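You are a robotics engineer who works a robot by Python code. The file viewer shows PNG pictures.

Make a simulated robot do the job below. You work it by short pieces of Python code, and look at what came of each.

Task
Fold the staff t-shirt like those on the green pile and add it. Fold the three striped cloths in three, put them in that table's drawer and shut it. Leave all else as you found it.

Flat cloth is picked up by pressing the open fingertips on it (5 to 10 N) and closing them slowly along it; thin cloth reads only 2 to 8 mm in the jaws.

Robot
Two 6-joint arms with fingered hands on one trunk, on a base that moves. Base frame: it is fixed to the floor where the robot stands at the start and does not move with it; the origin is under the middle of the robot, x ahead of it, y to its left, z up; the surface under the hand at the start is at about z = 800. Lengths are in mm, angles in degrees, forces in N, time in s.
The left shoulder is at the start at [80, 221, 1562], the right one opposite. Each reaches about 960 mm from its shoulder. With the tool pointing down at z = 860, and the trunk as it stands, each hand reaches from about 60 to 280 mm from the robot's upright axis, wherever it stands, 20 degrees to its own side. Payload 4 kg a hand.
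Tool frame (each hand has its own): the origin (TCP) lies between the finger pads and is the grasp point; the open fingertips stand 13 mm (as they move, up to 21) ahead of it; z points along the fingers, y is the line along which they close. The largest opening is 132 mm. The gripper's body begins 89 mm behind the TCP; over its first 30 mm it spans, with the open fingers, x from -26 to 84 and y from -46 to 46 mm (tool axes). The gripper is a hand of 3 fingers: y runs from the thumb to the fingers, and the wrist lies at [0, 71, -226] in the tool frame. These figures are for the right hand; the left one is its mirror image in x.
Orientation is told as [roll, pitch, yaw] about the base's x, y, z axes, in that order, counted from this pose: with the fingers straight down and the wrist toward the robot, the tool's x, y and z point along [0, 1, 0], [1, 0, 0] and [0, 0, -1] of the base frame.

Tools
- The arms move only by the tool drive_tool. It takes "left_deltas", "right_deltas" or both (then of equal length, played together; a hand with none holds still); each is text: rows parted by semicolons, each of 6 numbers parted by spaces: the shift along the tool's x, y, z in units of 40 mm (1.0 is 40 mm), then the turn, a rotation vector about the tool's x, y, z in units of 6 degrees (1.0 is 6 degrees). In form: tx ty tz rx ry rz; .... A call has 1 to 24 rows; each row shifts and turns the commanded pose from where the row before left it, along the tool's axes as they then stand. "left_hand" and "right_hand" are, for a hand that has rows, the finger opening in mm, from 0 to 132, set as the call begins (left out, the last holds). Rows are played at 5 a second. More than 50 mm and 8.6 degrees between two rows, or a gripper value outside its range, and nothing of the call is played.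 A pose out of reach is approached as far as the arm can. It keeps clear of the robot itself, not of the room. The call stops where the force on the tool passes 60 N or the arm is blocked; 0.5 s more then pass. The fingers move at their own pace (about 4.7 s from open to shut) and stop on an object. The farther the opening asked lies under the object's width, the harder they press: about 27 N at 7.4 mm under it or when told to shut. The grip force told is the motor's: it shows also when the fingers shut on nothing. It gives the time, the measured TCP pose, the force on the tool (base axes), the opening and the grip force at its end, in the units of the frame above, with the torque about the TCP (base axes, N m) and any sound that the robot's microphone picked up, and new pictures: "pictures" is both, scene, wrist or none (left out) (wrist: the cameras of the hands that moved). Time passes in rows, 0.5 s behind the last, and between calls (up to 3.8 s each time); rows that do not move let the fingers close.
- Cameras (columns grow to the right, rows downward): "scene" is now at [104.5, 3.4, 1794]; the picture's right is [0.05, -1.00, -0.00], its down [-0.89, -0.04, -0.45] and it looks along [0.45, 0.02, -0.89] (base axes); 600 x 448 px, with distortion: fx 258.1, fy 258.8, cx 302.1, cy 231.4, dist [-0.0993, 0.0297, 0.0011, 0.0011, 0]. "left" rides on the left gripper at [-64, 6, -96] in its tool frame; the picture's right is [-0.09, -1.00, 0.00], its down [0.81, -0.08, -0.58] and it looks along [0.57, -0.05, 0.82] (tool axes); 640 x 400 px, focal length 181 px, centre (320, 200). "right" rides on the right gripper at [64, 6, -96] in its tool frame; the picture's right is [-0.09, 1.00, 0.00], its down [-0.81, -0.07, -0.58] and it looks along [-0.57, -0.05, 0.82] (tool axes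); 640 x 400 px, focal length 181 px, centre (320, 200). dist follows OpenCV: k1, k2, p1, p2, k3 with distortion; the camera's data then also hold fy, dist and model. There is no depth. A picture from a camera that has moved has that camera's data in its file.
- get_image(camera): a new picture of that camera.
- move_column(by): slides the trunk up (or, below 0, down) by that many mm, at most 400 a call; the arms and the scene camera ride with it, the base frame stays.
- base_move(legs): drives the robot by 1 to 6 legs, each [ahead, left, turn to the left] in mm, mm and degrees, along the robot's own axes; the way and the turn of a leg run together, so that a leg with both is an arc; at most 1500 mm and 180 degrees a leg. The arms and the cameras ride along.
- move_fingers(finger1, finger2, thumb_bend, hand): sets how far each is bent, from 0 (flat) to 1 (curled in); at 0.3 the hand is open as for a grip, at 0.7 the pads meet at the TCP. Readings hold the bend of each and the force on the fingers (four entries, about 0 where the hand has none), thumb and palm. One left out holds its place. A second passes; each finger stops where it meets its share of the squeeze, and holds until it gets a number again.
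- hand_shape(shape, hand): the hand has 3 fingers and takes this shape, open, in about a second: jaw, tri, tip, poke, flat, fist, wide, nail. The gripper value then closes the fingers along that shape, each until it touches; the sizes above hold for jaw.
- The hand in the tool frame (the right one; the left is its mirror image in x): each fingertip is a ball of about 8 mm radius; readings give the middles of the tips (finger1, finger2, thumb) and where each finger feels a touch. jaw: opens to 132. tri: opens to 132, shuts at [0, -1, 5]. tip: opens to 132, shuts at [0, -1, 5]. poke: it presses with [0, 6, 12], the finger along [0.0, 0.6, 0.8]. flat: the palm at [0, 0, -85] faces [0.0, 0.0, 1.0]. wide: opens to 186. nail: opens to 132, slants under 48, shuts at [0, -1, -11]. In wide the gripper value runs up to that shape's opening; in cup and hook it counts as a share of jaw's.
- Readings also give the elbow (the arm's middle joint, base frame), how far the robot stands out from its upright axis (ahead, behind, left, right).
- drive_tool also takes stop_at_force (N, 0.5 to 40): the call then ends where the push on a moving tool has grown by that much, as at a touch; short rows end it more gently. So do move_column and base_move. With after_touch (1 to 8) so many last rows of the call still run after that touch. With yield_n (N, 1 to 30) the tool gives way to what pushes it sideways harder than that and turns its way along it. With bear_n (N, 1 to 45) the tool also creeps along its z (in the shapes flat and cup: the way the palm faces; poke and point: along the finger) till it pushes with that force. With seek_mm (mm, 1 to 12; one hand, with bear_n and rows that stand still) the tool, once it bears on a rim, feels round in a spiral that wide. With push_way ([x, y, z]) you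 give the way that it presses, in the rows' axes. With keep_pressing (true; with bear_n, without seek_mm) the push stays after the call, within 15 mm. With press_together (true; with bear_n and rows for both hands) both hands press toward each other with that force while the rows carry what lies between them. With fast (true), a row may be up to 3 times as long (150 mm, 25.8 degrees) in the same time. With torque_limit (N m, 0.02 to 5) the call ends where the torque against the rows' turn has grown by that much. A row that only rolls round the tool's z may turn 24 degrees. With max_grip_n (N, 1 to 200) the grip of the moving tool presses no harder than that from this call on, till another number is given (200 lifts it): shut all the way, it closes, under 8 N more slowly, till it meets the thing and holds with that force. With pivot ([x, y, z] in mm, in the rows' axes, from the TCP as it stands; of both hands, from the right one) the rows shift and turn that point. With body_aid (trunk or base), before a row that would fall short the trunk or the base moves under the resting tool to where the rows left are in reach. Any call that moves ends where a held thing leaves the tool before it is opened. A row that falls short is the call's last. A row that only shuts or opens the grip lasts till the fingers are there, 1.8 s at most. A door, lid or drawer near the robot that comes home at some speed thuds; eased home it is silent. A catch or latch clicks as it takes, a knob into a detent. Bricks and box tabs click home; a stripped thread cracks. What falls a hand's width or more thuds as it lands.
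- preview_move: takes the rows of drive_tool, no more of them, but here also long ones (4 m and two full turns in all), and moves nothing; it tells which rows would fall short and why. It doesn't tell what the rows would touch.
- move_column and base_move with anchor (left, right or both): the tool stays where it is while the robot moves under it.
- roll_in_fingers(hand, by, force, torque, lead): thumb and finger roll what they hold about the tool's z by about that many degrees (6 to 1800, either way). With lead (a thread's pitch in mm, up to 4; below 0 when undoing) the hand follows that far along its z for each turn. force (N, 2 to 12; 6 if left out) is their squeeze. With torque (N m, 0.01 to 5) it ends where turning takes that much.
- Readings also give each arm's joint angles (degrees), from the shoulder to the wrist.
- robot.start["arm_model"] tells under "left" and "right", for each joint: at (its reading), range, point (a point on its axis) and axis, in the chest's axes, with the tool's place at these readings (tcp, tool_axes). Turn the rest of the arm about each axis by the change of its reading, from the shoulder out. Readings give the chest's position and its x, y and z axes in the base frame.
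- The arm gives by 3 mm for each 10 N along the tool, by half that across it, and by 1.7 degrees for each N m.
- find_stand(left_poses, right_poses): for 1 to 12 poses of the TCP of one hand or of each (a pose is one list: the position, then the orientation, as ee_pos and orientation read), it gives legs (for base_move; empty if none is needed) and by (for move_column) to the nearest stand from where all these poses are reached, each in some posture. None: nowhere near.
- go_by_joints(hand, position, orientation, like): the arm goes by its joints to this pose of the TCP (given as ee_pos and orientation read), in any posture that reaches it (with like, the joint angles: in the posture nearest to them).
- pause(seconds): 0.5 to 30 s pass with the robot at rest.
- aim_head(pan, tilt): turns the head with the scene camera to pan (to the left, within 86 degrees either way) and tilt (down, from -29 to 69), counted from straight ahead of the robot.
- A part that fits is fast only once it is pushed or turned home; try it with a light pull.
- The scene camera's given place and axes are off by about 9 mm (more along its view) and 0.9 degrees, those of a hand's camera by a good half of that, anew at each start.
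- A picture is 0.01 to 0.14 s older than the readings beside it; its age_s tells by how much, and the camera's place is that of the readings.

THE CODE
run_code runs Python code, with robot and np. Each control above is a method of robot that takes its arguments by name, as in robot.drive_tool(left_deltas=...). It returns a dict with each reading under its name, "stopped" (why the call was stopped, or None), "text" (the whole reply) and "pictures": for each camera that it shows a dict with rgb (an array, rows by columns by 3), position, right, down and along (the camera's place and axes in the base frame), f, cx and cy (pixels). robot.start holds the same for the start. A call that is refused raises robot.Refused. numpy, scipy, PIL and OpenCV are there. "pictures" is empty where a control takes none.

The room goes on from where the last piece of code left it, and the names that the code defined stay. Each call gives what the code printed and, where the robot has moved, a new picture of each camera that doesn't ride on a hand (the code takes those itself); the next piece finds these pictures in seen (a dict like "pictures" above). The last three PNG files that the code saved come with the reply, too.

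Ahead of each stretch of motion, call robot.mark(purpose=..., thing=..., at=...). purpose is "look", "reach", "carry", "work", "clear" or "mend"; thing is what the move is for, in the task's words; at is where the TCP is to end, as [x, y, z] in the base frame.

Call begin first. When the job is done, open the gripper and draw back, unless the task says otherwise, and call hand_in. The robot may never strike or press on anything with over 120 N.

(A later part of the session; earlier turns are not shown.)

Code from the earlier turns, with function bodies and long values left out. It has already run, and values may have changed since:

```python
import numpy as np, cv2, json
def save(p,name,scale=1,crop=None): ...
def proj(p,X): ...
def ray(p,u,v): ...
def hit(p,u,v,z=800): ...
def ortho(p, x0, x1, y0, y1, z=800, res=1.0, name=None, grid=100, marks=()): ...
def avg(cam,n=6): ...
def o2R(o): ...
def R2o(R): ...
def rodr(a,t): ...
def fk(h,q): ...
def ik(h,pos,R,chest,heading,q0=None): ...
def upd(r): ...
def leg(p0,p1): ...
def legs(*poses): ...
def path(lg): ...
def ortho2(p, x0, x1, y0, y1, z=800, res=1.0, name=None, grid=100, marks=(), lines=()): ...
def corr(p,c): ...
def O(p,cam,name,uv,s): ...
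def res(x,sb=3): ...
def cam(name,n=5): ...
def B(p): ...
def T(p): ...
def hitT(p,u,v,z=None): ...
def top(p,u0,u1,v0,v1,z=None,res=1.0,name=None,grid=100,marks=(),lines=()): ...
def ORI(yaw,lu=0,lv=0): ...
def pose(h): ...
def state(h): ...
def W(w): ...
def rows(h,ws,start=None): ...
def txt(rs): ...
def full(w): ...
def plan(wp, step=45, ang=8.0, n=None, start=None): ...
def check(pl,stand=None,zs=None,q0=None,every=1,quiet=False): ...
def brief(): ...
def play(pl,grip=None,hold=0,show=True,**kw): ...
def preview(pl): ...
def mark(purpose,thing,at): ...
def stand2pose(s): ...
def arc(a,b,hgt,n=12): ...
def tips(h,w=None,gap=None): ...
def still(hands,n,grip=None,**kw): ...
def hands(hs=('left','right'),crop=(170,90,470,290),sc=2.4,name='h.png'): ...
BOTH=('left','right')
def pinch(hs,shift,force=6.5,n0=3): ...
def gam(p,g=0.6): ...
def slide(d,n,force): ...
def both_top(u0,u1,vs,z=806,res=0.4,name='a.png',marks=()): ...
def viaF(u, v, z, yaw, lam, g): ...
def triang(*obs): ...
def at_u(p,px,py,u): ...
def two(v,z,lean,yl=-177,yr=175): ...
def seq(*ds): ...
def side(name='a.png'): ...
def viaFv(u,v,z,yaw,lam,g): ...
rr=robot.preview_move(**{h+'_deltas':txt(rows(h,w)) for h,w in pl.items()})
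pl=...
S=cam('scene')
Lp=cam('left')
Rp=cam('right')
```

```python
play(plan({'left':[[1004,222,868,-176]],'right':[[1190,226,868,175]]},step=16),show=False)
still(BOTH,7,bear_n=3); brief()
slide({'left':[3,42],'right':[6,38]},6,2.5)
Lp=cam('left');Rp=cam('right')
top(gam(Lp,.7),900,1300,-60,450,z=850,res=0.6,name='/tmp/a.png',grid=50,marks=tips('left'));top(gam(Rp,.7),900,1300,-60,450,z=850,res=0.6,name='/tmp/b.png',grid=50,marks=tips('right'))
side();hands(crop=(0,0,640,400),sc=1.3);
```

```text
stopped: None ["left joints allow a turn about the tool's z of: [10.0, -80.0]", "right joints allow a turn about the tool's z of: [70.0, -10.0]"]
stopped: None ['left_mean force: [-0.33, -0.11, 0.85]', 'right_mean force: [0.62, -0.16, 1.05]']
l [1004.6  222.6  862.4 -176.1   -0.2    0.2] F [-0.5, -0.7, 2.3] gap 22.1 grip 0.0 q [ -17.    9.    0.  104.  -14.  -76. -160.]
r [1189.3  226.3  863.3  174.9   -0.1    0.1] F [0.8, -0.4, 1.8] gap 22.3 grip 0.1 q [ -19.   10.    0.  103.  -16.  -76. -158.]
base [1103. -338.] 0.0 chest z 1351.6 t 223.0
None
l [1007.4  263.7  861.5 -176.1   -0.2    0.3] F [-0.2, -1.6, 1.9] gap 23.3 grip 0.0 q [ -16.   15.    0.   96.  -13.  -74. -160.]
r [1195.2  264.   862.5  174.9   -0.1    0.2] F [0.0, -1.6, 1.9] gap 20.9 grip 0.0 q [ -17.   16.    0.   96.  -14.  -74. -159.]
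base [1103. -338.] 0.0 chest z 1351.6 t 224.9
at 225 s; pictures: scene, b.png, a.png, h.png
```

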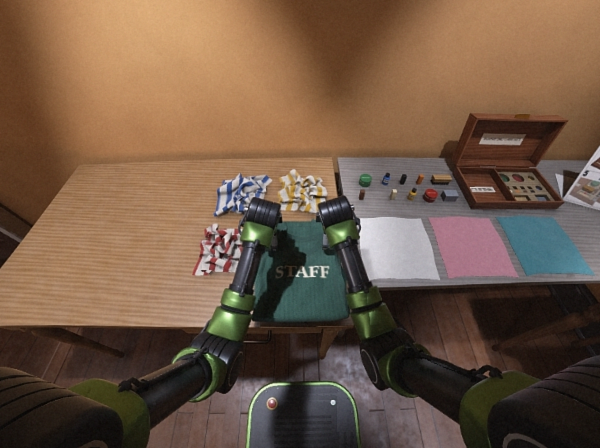

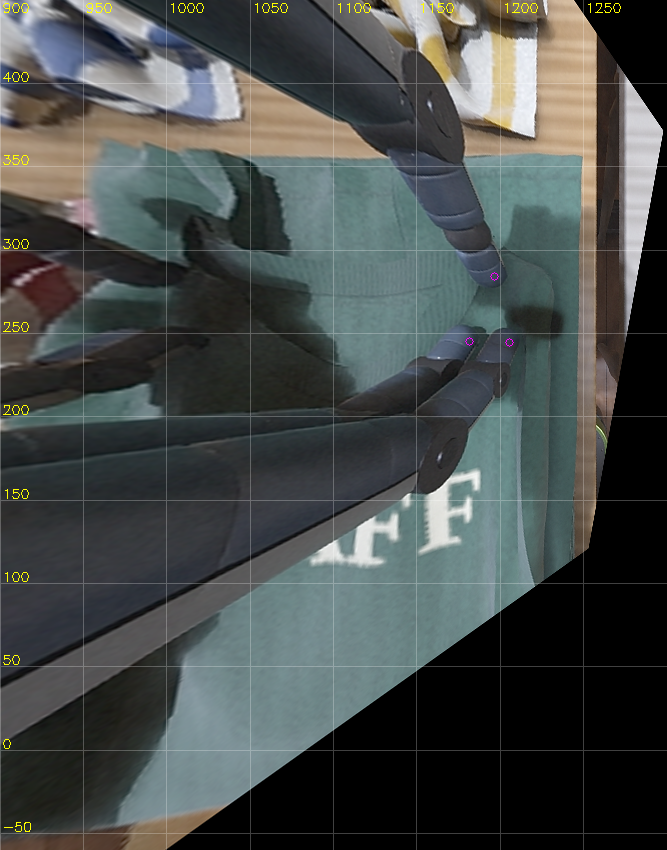

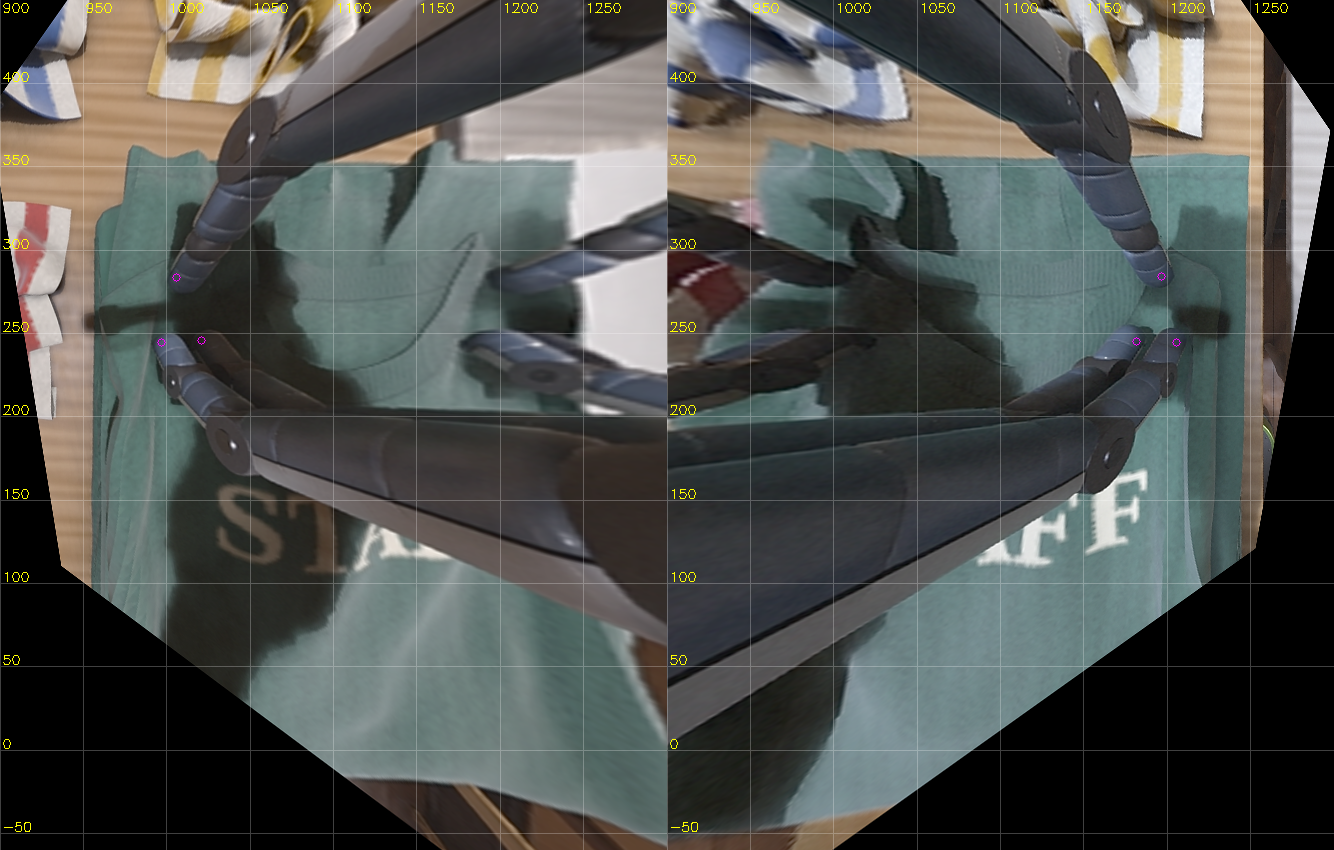

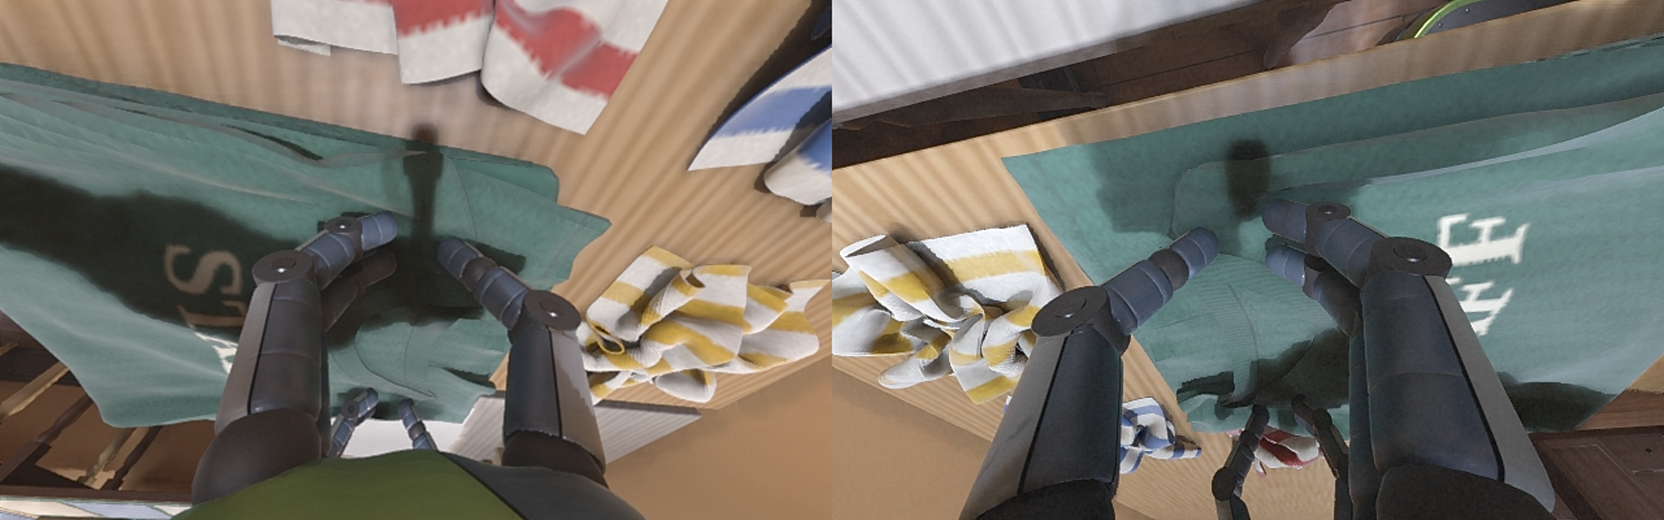

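```python
slide({'left':[3,26],'right':[4,25]},4,4)
Lp=cam('left');Rp=cam('right')
top(gam(Lp,.7),900,1300,100,450,z=850,res=0.5,name='/tmp/a.png',grid=50,marks=tips('left'));top(gam(Rp,.7),900,1300,100,450,z=850,res=0.5,name='/tmp/b.png',grid=50,marks=tips('right'))
side();hands(crop=(0,0,640,400),sc=1.3);
```

```text
None
l [1010.1  288.9  859.9 -176.1   -0.2    0.3] F [-0.4, -2.5, 2.5] gap 22.1 grip 0.1 q [ -16.   19.    0.   90.  -13.  -72. -160.]
r [1198.8  288.5  861.6  174.9   -0.1    0.3] F [-0.8, -2.2, 2.5] gap 22.8 grip 0.1 q [ -15.   19.    0.   91.  -14.  -72. -160.]
base [1103. -338.] 0.0 chest z 1351.5 t 226.6
at 227 s; pictures: scene, b.png, a.png, h.png
```

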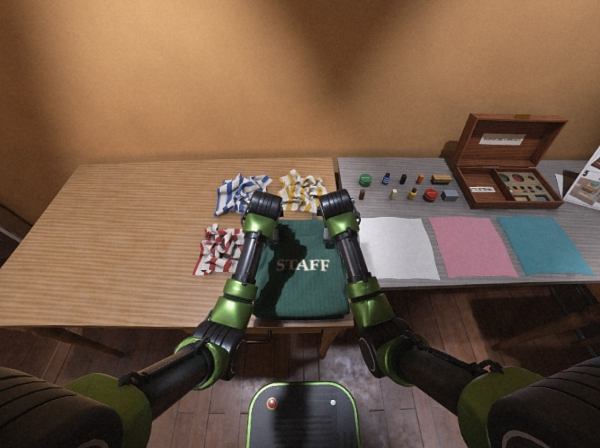

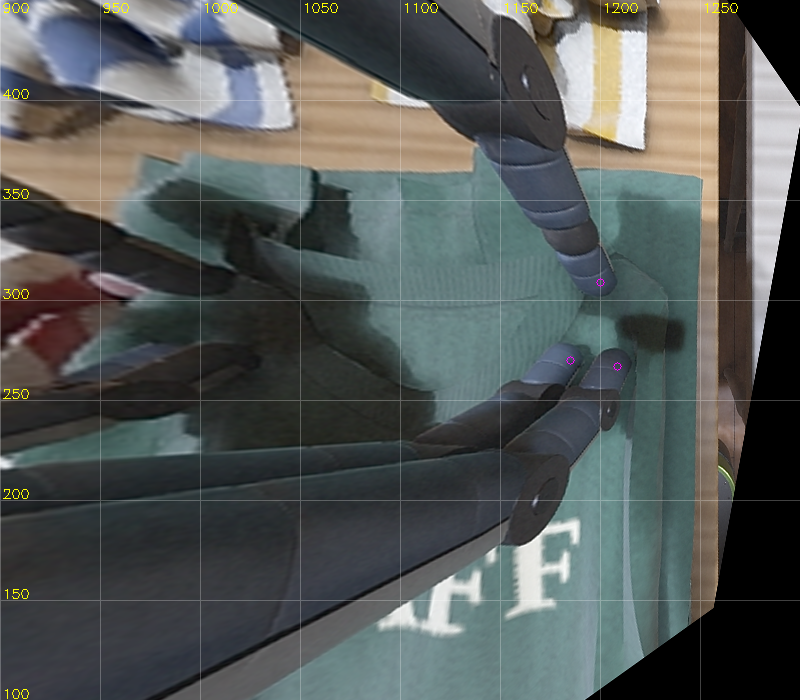

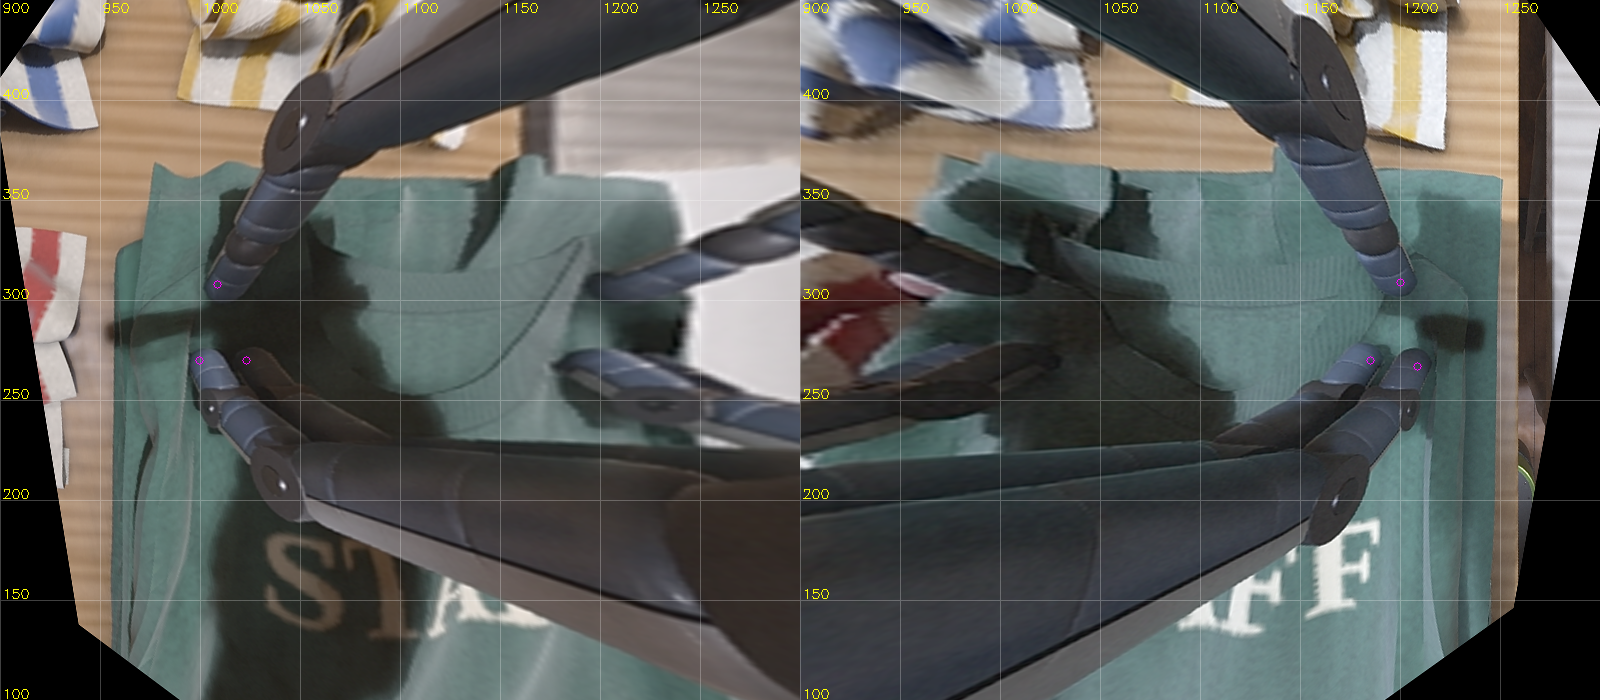

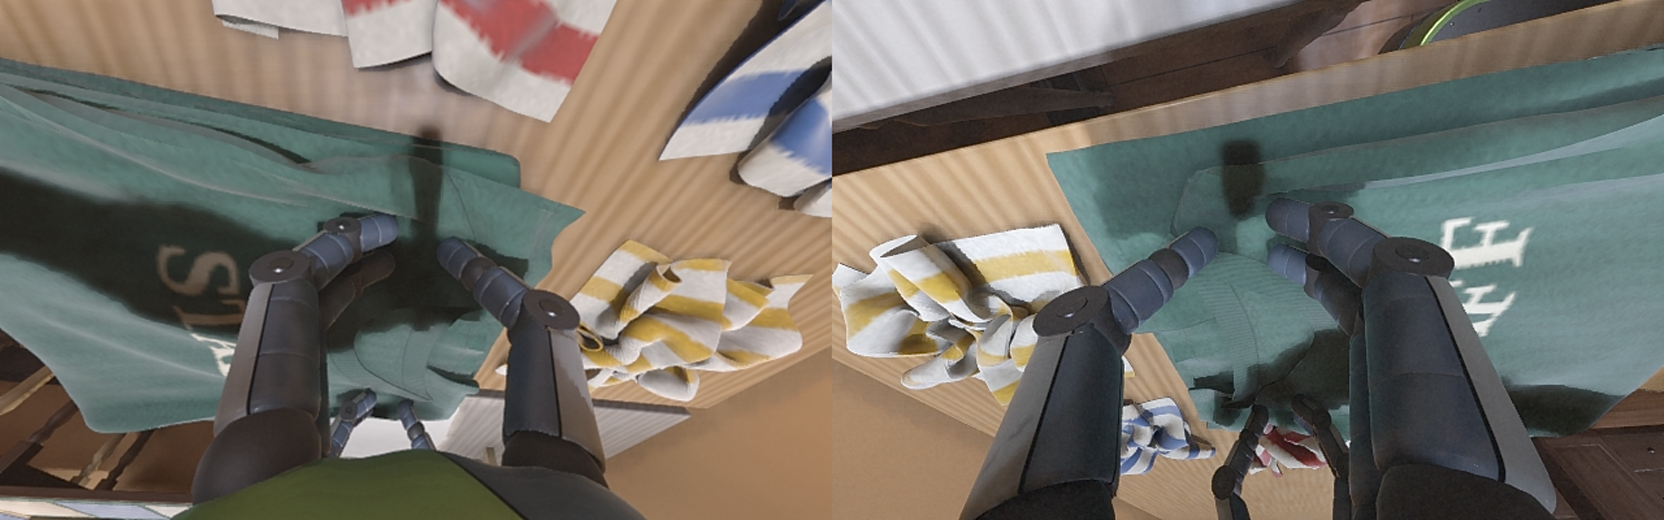

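```python
slide({'left':[0,18],'right':[2,18]},3,4)
mark('clear','staff t-shirt',[1000,300,960])
a,b=state('left'),state('right')
pl=plan({'left':[a+[0,0,45,0,0,0],[860,300,960,-170]],'right':[b+[0,0,45,0,0,0],[1050,300,960,172]]},step=35); check(pl,quiet=True); preview(pl)
play(pl,grip={'left':34,'right':34})
Rp=cam('right');top(gam(Rp,.8),900,1300,-40,450,z=852,res=0.5,name='a.png',grid=50)
S=cam('scene');top(S,700,1300,-60,700,z=850,res=0.7,name='c.png',grid=50);save(gam(Rp,.8),'r.png',2)
```

```text
None
l [1010.7  307.4  859.8 -176.1   -0.2    0.2] F [0.1, -2.7, 3.0] gap 22.1 grip 0.1 q [ -15.   22.    0.   86.  -13.  -70. -161.]
r [1200.6  306.8  861.3  174.9   -0.1    0.3] F [-0.9, -2.4, 3.1] gap 22.3 grip 0.0 q [ -15.   22.    0.   87.  -13.  -71. -160.]
base [1103. -338.] 0.0 chest z 1351.5 t 227.8
left worst 2.0 maxdq 4 elbow zmin 1023
right worst 0.0 maxdq 4 elbow zmin 1022
every row is in reach
left fingertips at the last pose, as now bent (base frame): [[988.0, -132.0, 953.0], [1011.0, -130.0, 952.0], [996.0, -92.0, 954.0]]
right fingertips at the last pose, as now bent (base frame): [[1195.0, -148.0, 954.0], [1172.0, -143.0, 954.0], [1192.0, -107.0, 955.0]]
stopped: None ["left joints allow a turn about the tool's z of: [0.0, -80.0]", "right joints allow a turn about the tool's z of: [70.0, -20.0]"]
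l [ 858.8  300.   957.9 -169.7    0.1   -0.3] F [-0.9, -0.5, -0.7] gap 34.6 grip 0.1 q [   1.   23.    0.  102.   -6.  -85. -172.]
r [1050.3  299.1  958.2  172.2   -0.2    0. ] F [0.4, 0.3, -0.2] gap 35.0 grip 0.1 q [ -30.   34.    0.   84.  -24.  -85. -147.]
base [1103. -338.] 0.0 chest z 1351.5 t 230.6
at 231 s; pictures: scene, a.png, c.png, r.png
```

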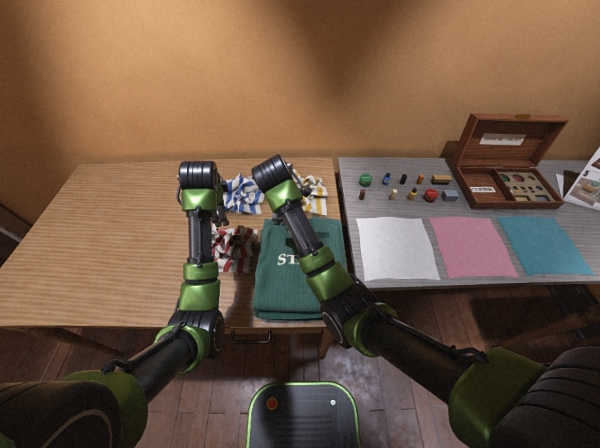

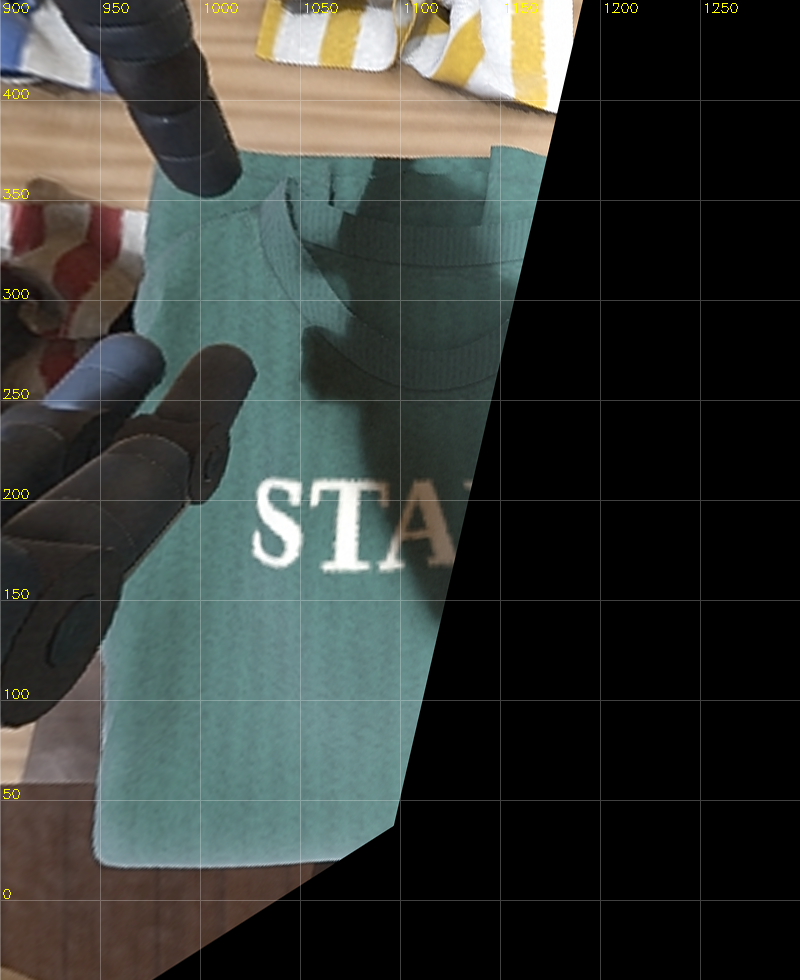

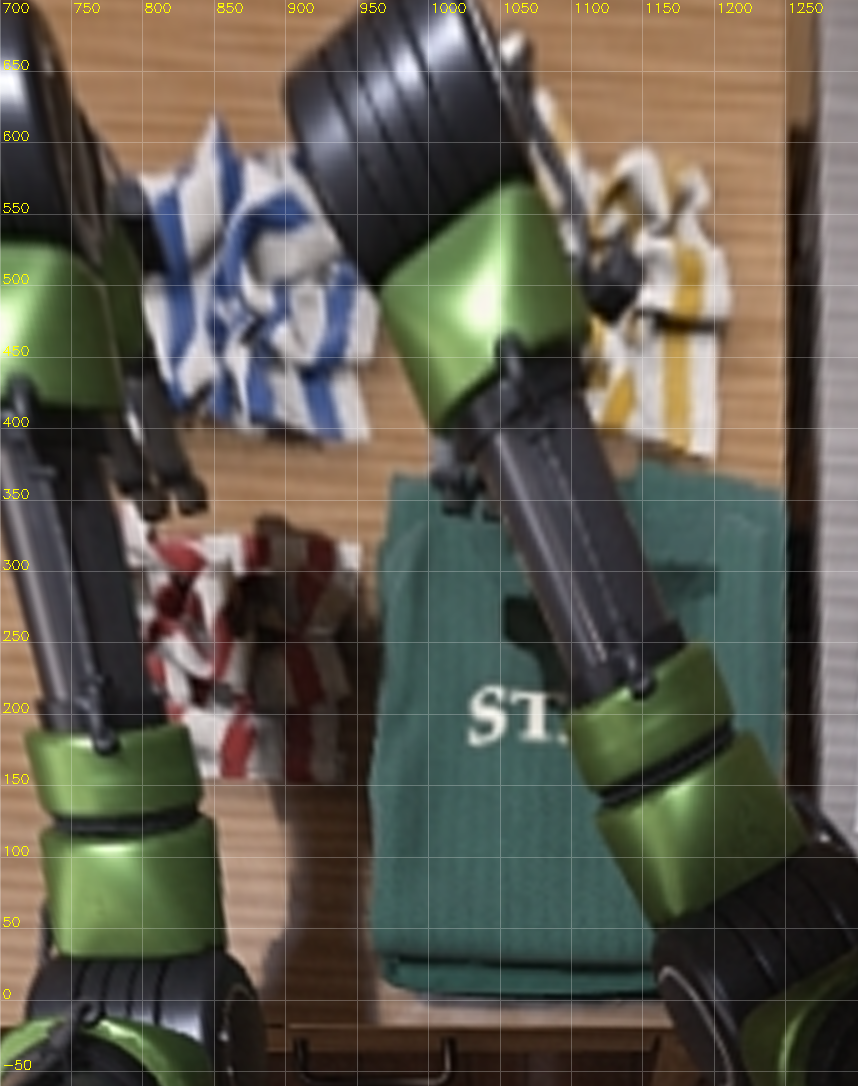

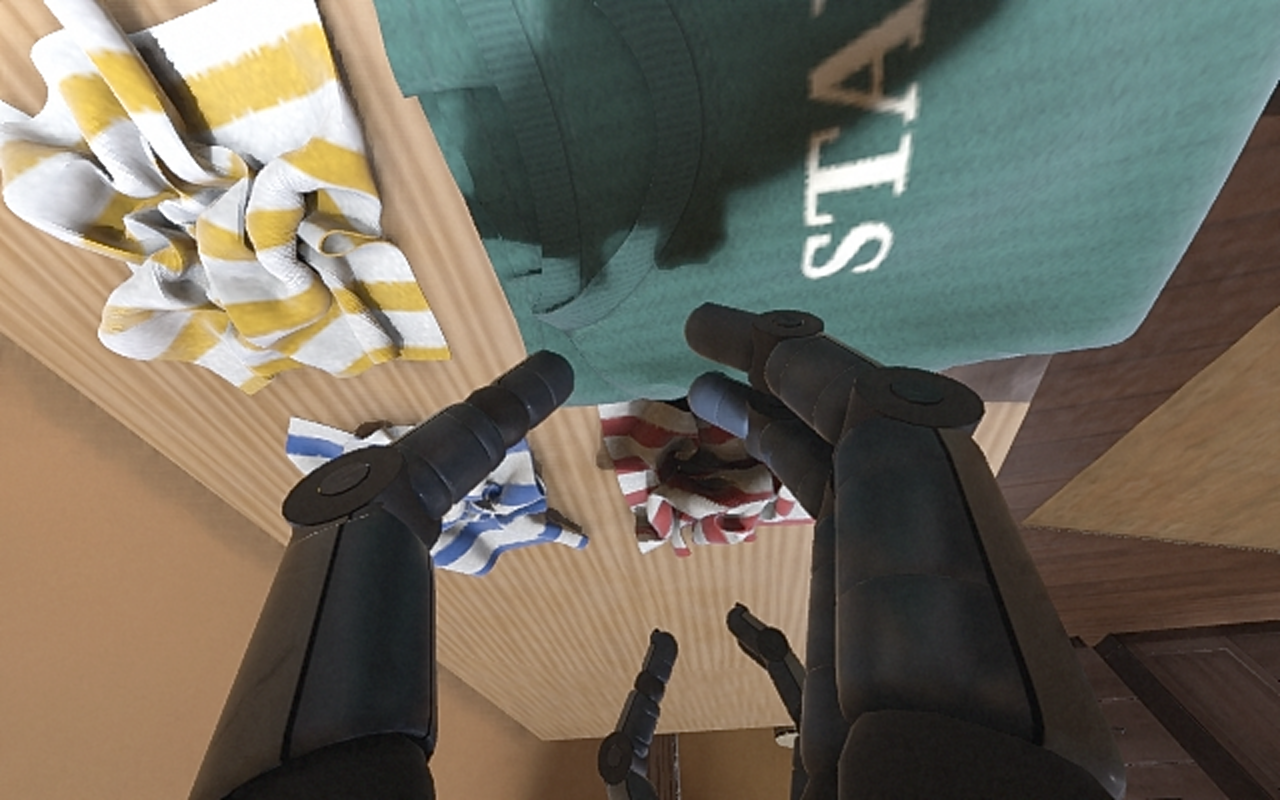

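```python
mark('reach','red striped cloth, far corners',[925,335,880])
r=upd(robot.base_move(legs=legs(stand2pose((850,-300,0))),anchor=None) if False else robot.base_move(legs=legs(stand2pose((850,-320,0))))); brief()
S=cam('scene',8);top(S,650,1300,100,720,z=803,res=0.6,name='c.png',grid=50)
pl=plan({'left':[[755,335,905,-165]],'right':[[915,335,905,172]]},step=35); check(pl,quiet=True); preview(pl)
play(pl,grip={'left':28,'right':28})
Lp=cam('left');Rp=cam('right')
top(Lp,690,870,230,420,z=801,res=0.25,name='/tmp/a.png',grid=25);top(Rp,820,1000,230,420,z=801,res=0.25,name='/tmp/b.png',grid=25)
side();hands(crop=(0,0,640,400),sc=1.3);
```

```text
l [ 612.6  320.2  957.4 -170.     0.1   -0.3] F [-0.1, -0.5, -0.2] gap 34.6 grip 0.0 q [   1.   23.    0.  102.   -6.  -85. -172.]
r [803.8 318.5 958.2 171.9  -0.3   0. ] F [0.5, 0.3, 0.1] gap 35.0 grip 0.0 q [ -30.   34.    0.   84.  -24.  -85. -147.]
base [ 850. -317.] -0.4 chest z 1351.5 t 232.9
left worst 0.0 maxdq 4 elbow zmin 1021
right worst 0.0 maxdq 2 elbow zmin 1034
every row is in reach
left fingertips at the last pose, as now bent (base frame): [[890.0, -96.0, 900.0], [914.0, -92.0, 900.0], [893.0, -44.0, 901.0]]
right fingertips at the last pose, as now bent (base frame): [[1063.0, -108.0, 900.0], [1039.0, -104.0, 900.0], [1062.0, -54.0, 901.0]]
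stopped: None ["left joints allow a turn about the tool's z of: [20.0, -70.0]", "right joints allow a turn about the tool's z of: [80.0, -10.0]"]
l [ 756.4  334.8  905.  -164.9    0.2    0.1] F [-0.5, -0.2, -0.9] gap 27.8 grip 0.0 q [ -16.   25.    0.   89.  -20.  -79. -151.]
r [916.7 334.5 904.9 171.9  -0.1   0. ] F [0.4, 0.2, 0.0] gap 27.6 grip 0.1 q [ -19.   26.    0.   87.  -17.  -77. -155.]
base [ 850. -317.] -0.4 chest z 1351.5 t 234.6
at 235 s; pictures: scene, b.png, a.png, h.png
```

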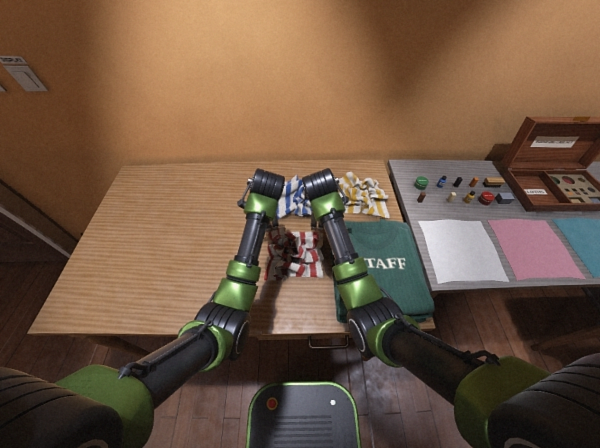

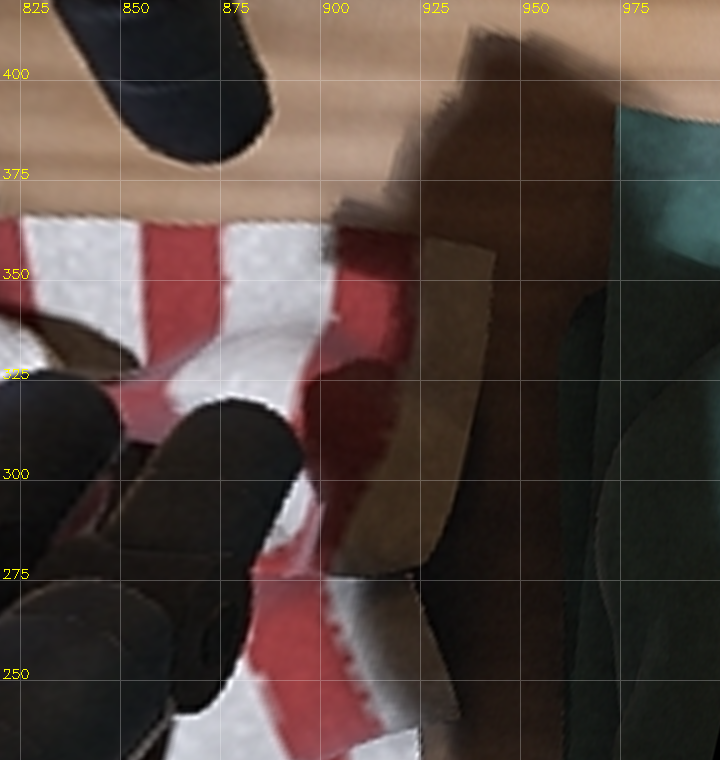

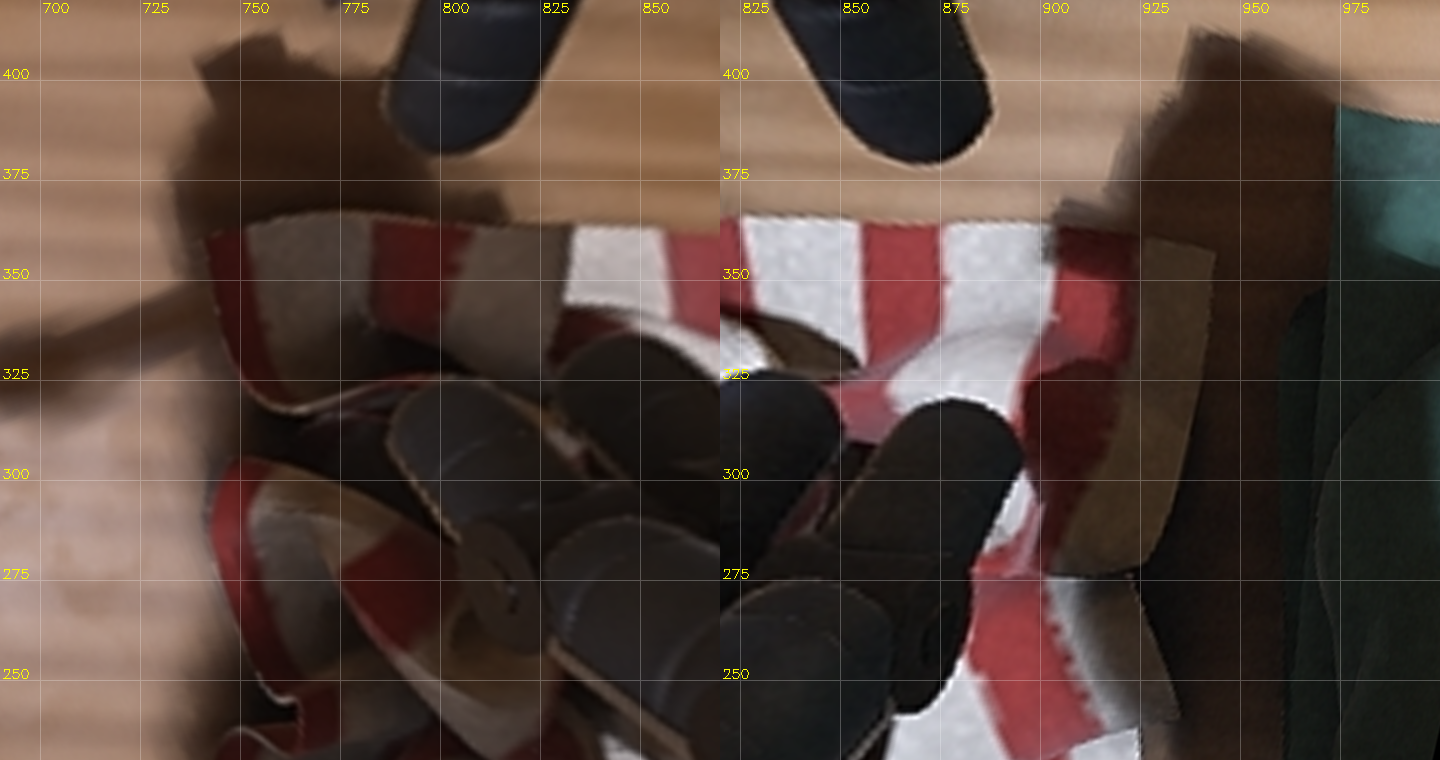

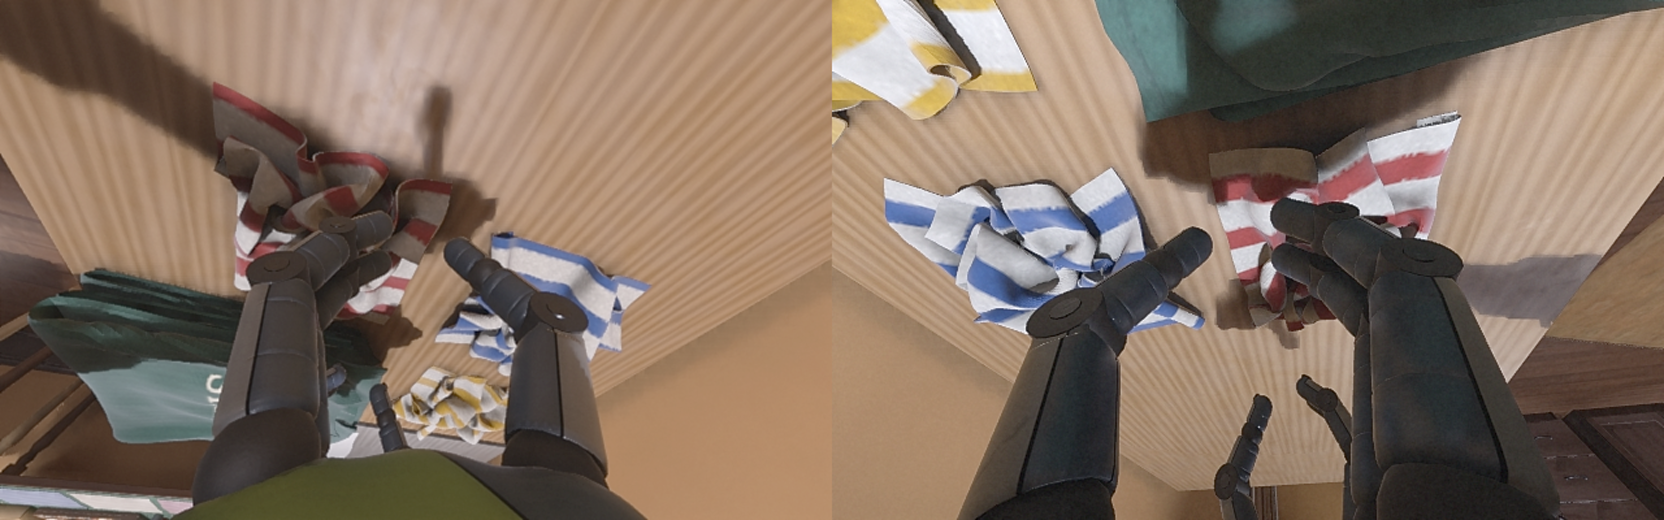

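```python
def corner(c,yaw,gap,inset=8,z=819):
    # TCP waypoint that sets the thumb 'inset' mm inside the point c
    d=np.array([np.sin(np.radians(yaw)),-np.cos(np.radians(yaw))])   # direction of the thumb
    p=np.array(c,float)-d*(inset+gap/2+8.5); return [p[0],p[1],z,yaw]
gl=corner((742,359),-112,22); gr=corner((938,358),160,26); print(gl,gr,tips('left',gl,22),tips('right',gr,26))
up=lambda w,dz:list(w[:2])+[w[2]+dz]+list(w[3:])
pl=plan({'left':[up(gl,40),gl],'right':[up(gr,40),gr]},step=25); check(pl,quiet=True); preview(pl)
play(pl,grip={'left':22,'right':26},show=False)
pinch(BOTH,{'left':0,'right':0},force=7,n0=5)
hands();
```

```text
[np.float64(767.4975560005867), np.float64(348.6983186810624), 819, -112] [np.float64(927.9104057718928), np.float64(330.2790676868157), 819, 160] [[789.61 352.71 814.3 ]
 [780.62 330.45 814.3 ]
 [749.42 356.   815.3 ]] [[932.   306.44 814.3 ]
 [909.45 314.65 814.3 ]
 [935.26 350.48 815.3 ]]
left worst 0.0 maxdq 8 elbow zmin 1034
right worst 0.0 maxdq 3 elbow zmin 1026
every row is in reach
left fingertips at the last pose, as now bent (base frame): [[923.0, -76.0, 814.0], [934.0, -55.0, 814.0], [889.0, -46.0, 815.0]]
right fingertips at the last pose, as now bent (base frame): [[1069.0, -111.0, 814.0], [1048.0, -100.0, 814.0], [1077.0, -65.0, 815.0]]
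stopped: None ["left joints allow a turn about the tool's z of: [70.0, -50.0]", "right joints allow a turn about the tool's z of: [0.0, -20.0]"]
stopped: None ['left_mean force: [-0.27, -0.81, 3.46]', 'right_mean force: [0.81, -0.33, 4.23]']
None
l [ 768.7  349.   815.2 -112.3   -0.3    0. ] F [0.7, -0.3, 6.8] gap 0.0 grip 27.3 q [-19.  36.   0.  56. -40. -90. -93.]
r [927.1 331.9 815.  160.1   0.4  -0.4] F [0.5, -1.1, 7.0] gap 0.0 grip 27.0 q [ -19.   24.    0.   75.  -26.  -68. -138.]
base [ 850. -317.] -0.4 chest z 1351.5 t 242.2
[[-11.6, 5.2, 5.2], [12.1, 4.8, 4.7], [0.2, -6.3, 4.1]]
[[12.0, 2.0, 3.6], [-11.8, 3.2, 5.1], [0.8, -7.6, 3.4]]
at 243 s; pictures: scene, h.png
```

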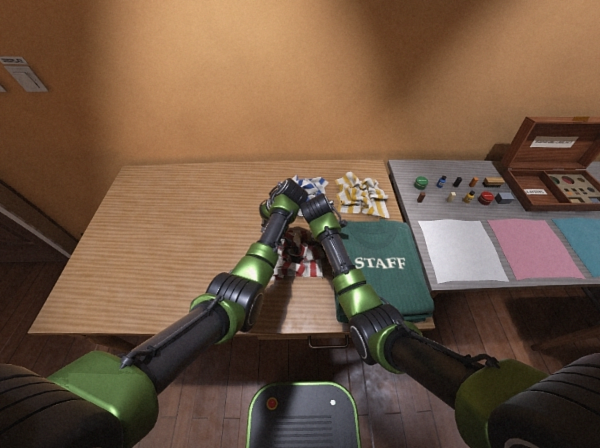

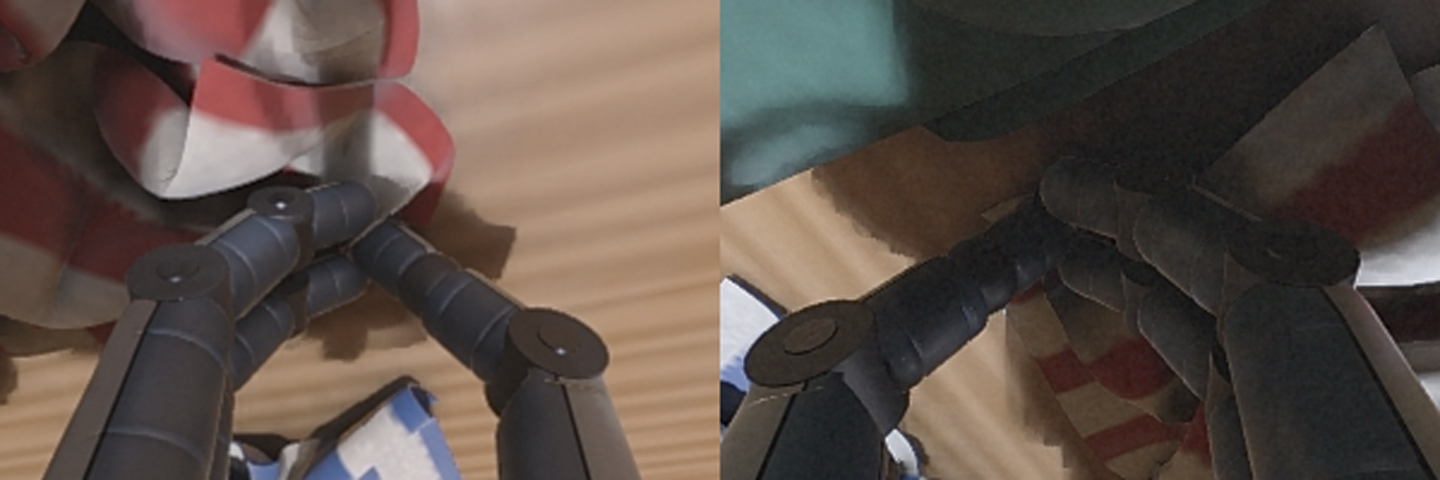

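```python
mark('carry','red striped cloth, lift and spread',[900,290,1150])
pl=plan({'left':[[750,340,870,-118],[715,310,1010,-132],[690,290,1150,-140]],'right':[[920,326,870,158],[905,305,1010,150],[900,290,1150,145]]},step=35); check(pl,every=4); preview(pl)
play(pl)
S=cam('scene');save(S,'s.png',4,(170,100,410,320)); hands(crop=(0,0,640,400),sc=1.3);
```

```text
l [ 757.  344.  848. -116.   -0.    0.] [ -18.   33.    0.   65.  -40.  -92. -101.] e0 elbow [ 710.  -12. 1061.]
l [ 721.  316.  980. -130.    0.    0.] [ -15.   30.    0.   93.  -37. -102. -129.] e0 elbow [ 694.  -24. 1048.]
l [ 695.  294. 1116. -139.    0.    0.] [ -12.   39.    0.  106.  -35. -114. -149.] e0 elbow [ 692.   19. 1084.]
l [ 690.  290. 1150. -140.    0.    0.] [ -12.   41.    0.  108.  -35. -115. -153.] e10 elbow [ 693.   29. 1094.]
left worst 10.0 maxdq 8 elbow zmin 1047
r [923. 329. 848. 159.   0.  -0.] [ -20.   25.    0.   79.  -26.  -73. -139.] e0 elbow [1011.  -60. 1029.]
r [907. 309. 980. 152.   0.   0.] [ -23.   30.    0.   93.  -30.  -95. -139.] e0 elbow [ 990.  -36. 1048.]
r [ 900.  293. 1116.  146.    0.    0.] [ -25.   42.    0.   99.  -36. -113. -145.] e0 elbow [ 961.   12. 1099.]
r [ 900.  290. 1150.  145.    0.    0.] [ -25.   45.    0.  100.  -38. -115. -147.] e5 elbow [ 954.   23. 1114.]
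right worst 5.2 maxdq 6 elbow zmin 1029
left hand would fall short: row 10 (row 10: joint 5 at its end (1 is at the shoulder); short by 24.0 mm and 1.0 degrees; the last pose is in reach with the trunk moved by 50.0 mm; with body_aid the robot looks for a place from which the rows are in reach)
right hand would fall short: row 10 (row 10: joint 5 at its end (1 is at the shoulder); short by 10.0 mm and 0.0 degrees; the last pose is in reach with the trunk moved by 50.0 mm; with body_aid the robot looks for a place from which the rows are in reach)
left fingertips at the last pose, as now bent (base frame): [[821.0, -122.0, 1141.0], [841.0, -108.0, 1143.0], [825.0, -106.0, 1143.0]]
right fingertips at the last pose, as now bent (base frame): [[1044.0, -133.0, 1142.0], [1024.0, -119.0, 1141.0], [1041.0, -118.0, 1142.0]]
stopped: None ['left hand out of reach, approached as far as the arm can: row 10 (row 10: joint 5 at its end (1 is at the shoulder); short by 24.0 mm and 1.0 degrees)', 'right hand out of reach, approached as far as the arm can: row 10 (row 10: joint 5 at its end (1 is at the shoulder); short by 10.0 mm and 0.0 degrees)', "left joints allow a turn about the tool's z of: [30.0, 0.0]", "right joints allow a turn about the tool's z of: [0.0, -40.0]"]
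l [ 694.   292.5 1123.2 -139.     0.5   -0.5] F [0.1, 0.5, -0.6] gap 0.0 grip 27.2 q [ -13.   39.    0.  108.  -36. -115. -151.]
r [ 898.5  292.3 1136.2  145.6   -0.5    0.2] F [-0.5, 0.3, -0.8] gap 0.0 grip 27.1 q [ -25.   44.    0.  100.  -38. -115. -147.]
base [ 850. -317.] -0.4 chest z 1351.5 t 245.7
at 247 s; pictures: scene, s.png, h.png
```

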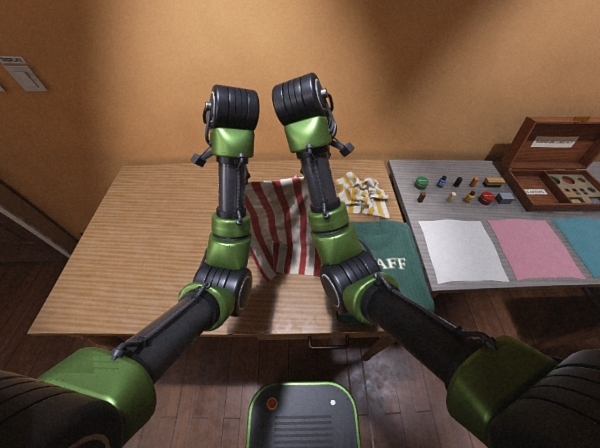

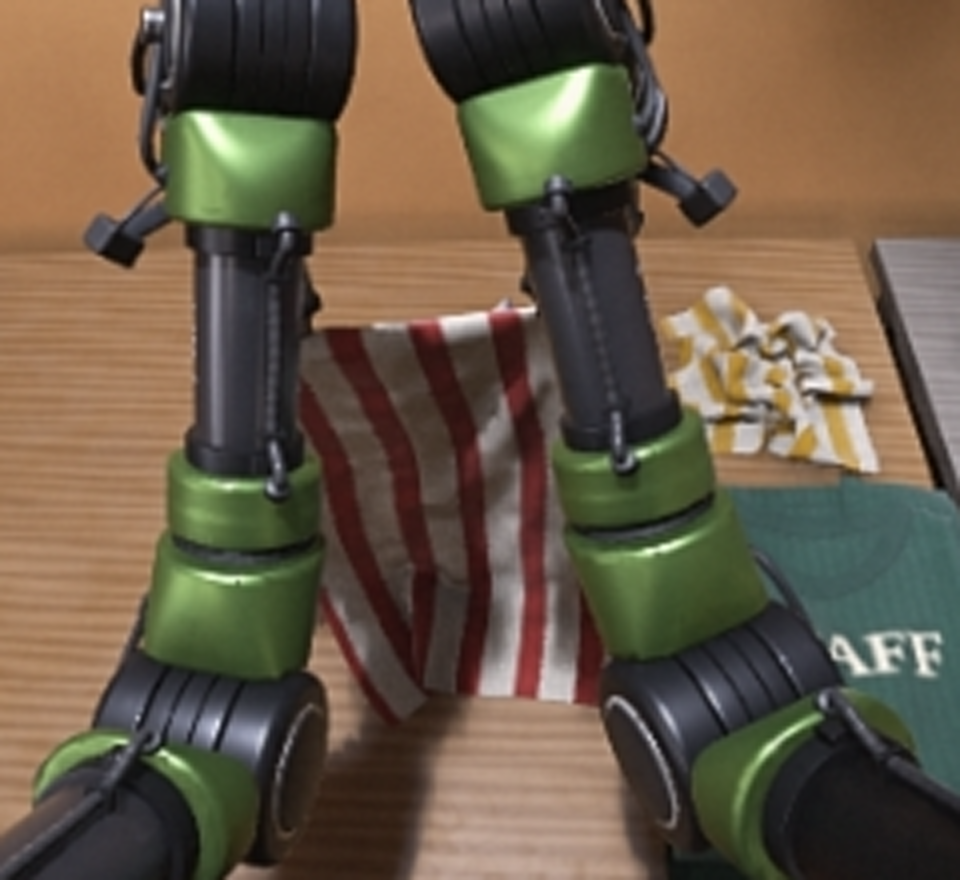

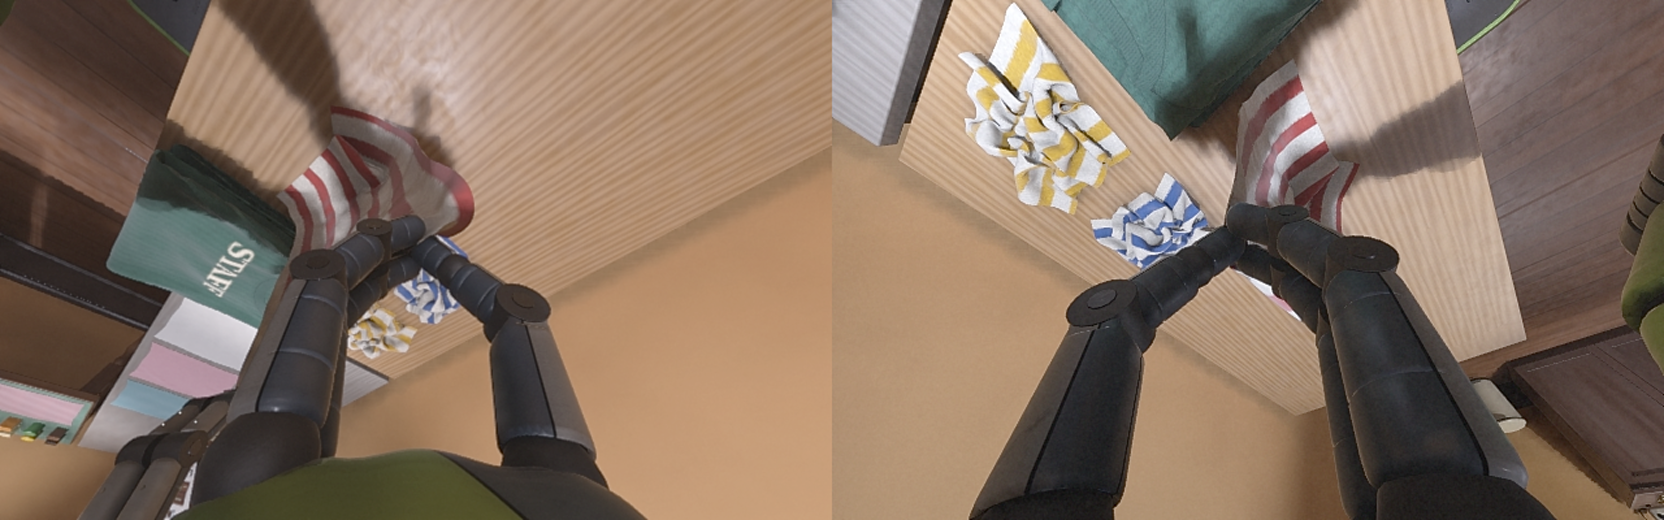

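```python
play(plan({'left':[[692,292,1128,-142,0,-4]],'right':[[898,292,1128,146,0,-4]]},step=10,ang=2),show=False)
r=upd(robot.move_column(by=125)); 
mark('carry','red striped cloth',[640,262,1253])
r=upd(robot.base_move(legs=legs(stand2pose((590,-345,0))))); brief()
S=cam('scene');save(S,'s.png',4,(170,100,410,320)); Lp,Rp=hands(crop=(0,0,640,400),sc=1.3);
```

```text
stopped: None ["left joints allow a turn about the tool's z of: [30.0, 0.0]", "right joints allow a turn about the tool's z of: [10.0, -40.0]"]
l [ 421.7  261.2 1252.6 -141.5   -0.3   -3.9] F [0.4, -0.6, -0.1] gap 0.0 grip 26.8 q [ -12.   37.    0.  112.  -34. -113. -152.]
r [ 627.2  263.6 1253.4  146.2    0.    -3.9] F [0.1, 0.2, -0.1] gap 0.0 grip 27.2 q [ -26.   41.    0.  104.  -39. -112. -145.]
base [ 589. -349.] 0.2 chest z 1476.0 t 252.5
at 255 s; pictures: scene, s.png, h.png
```

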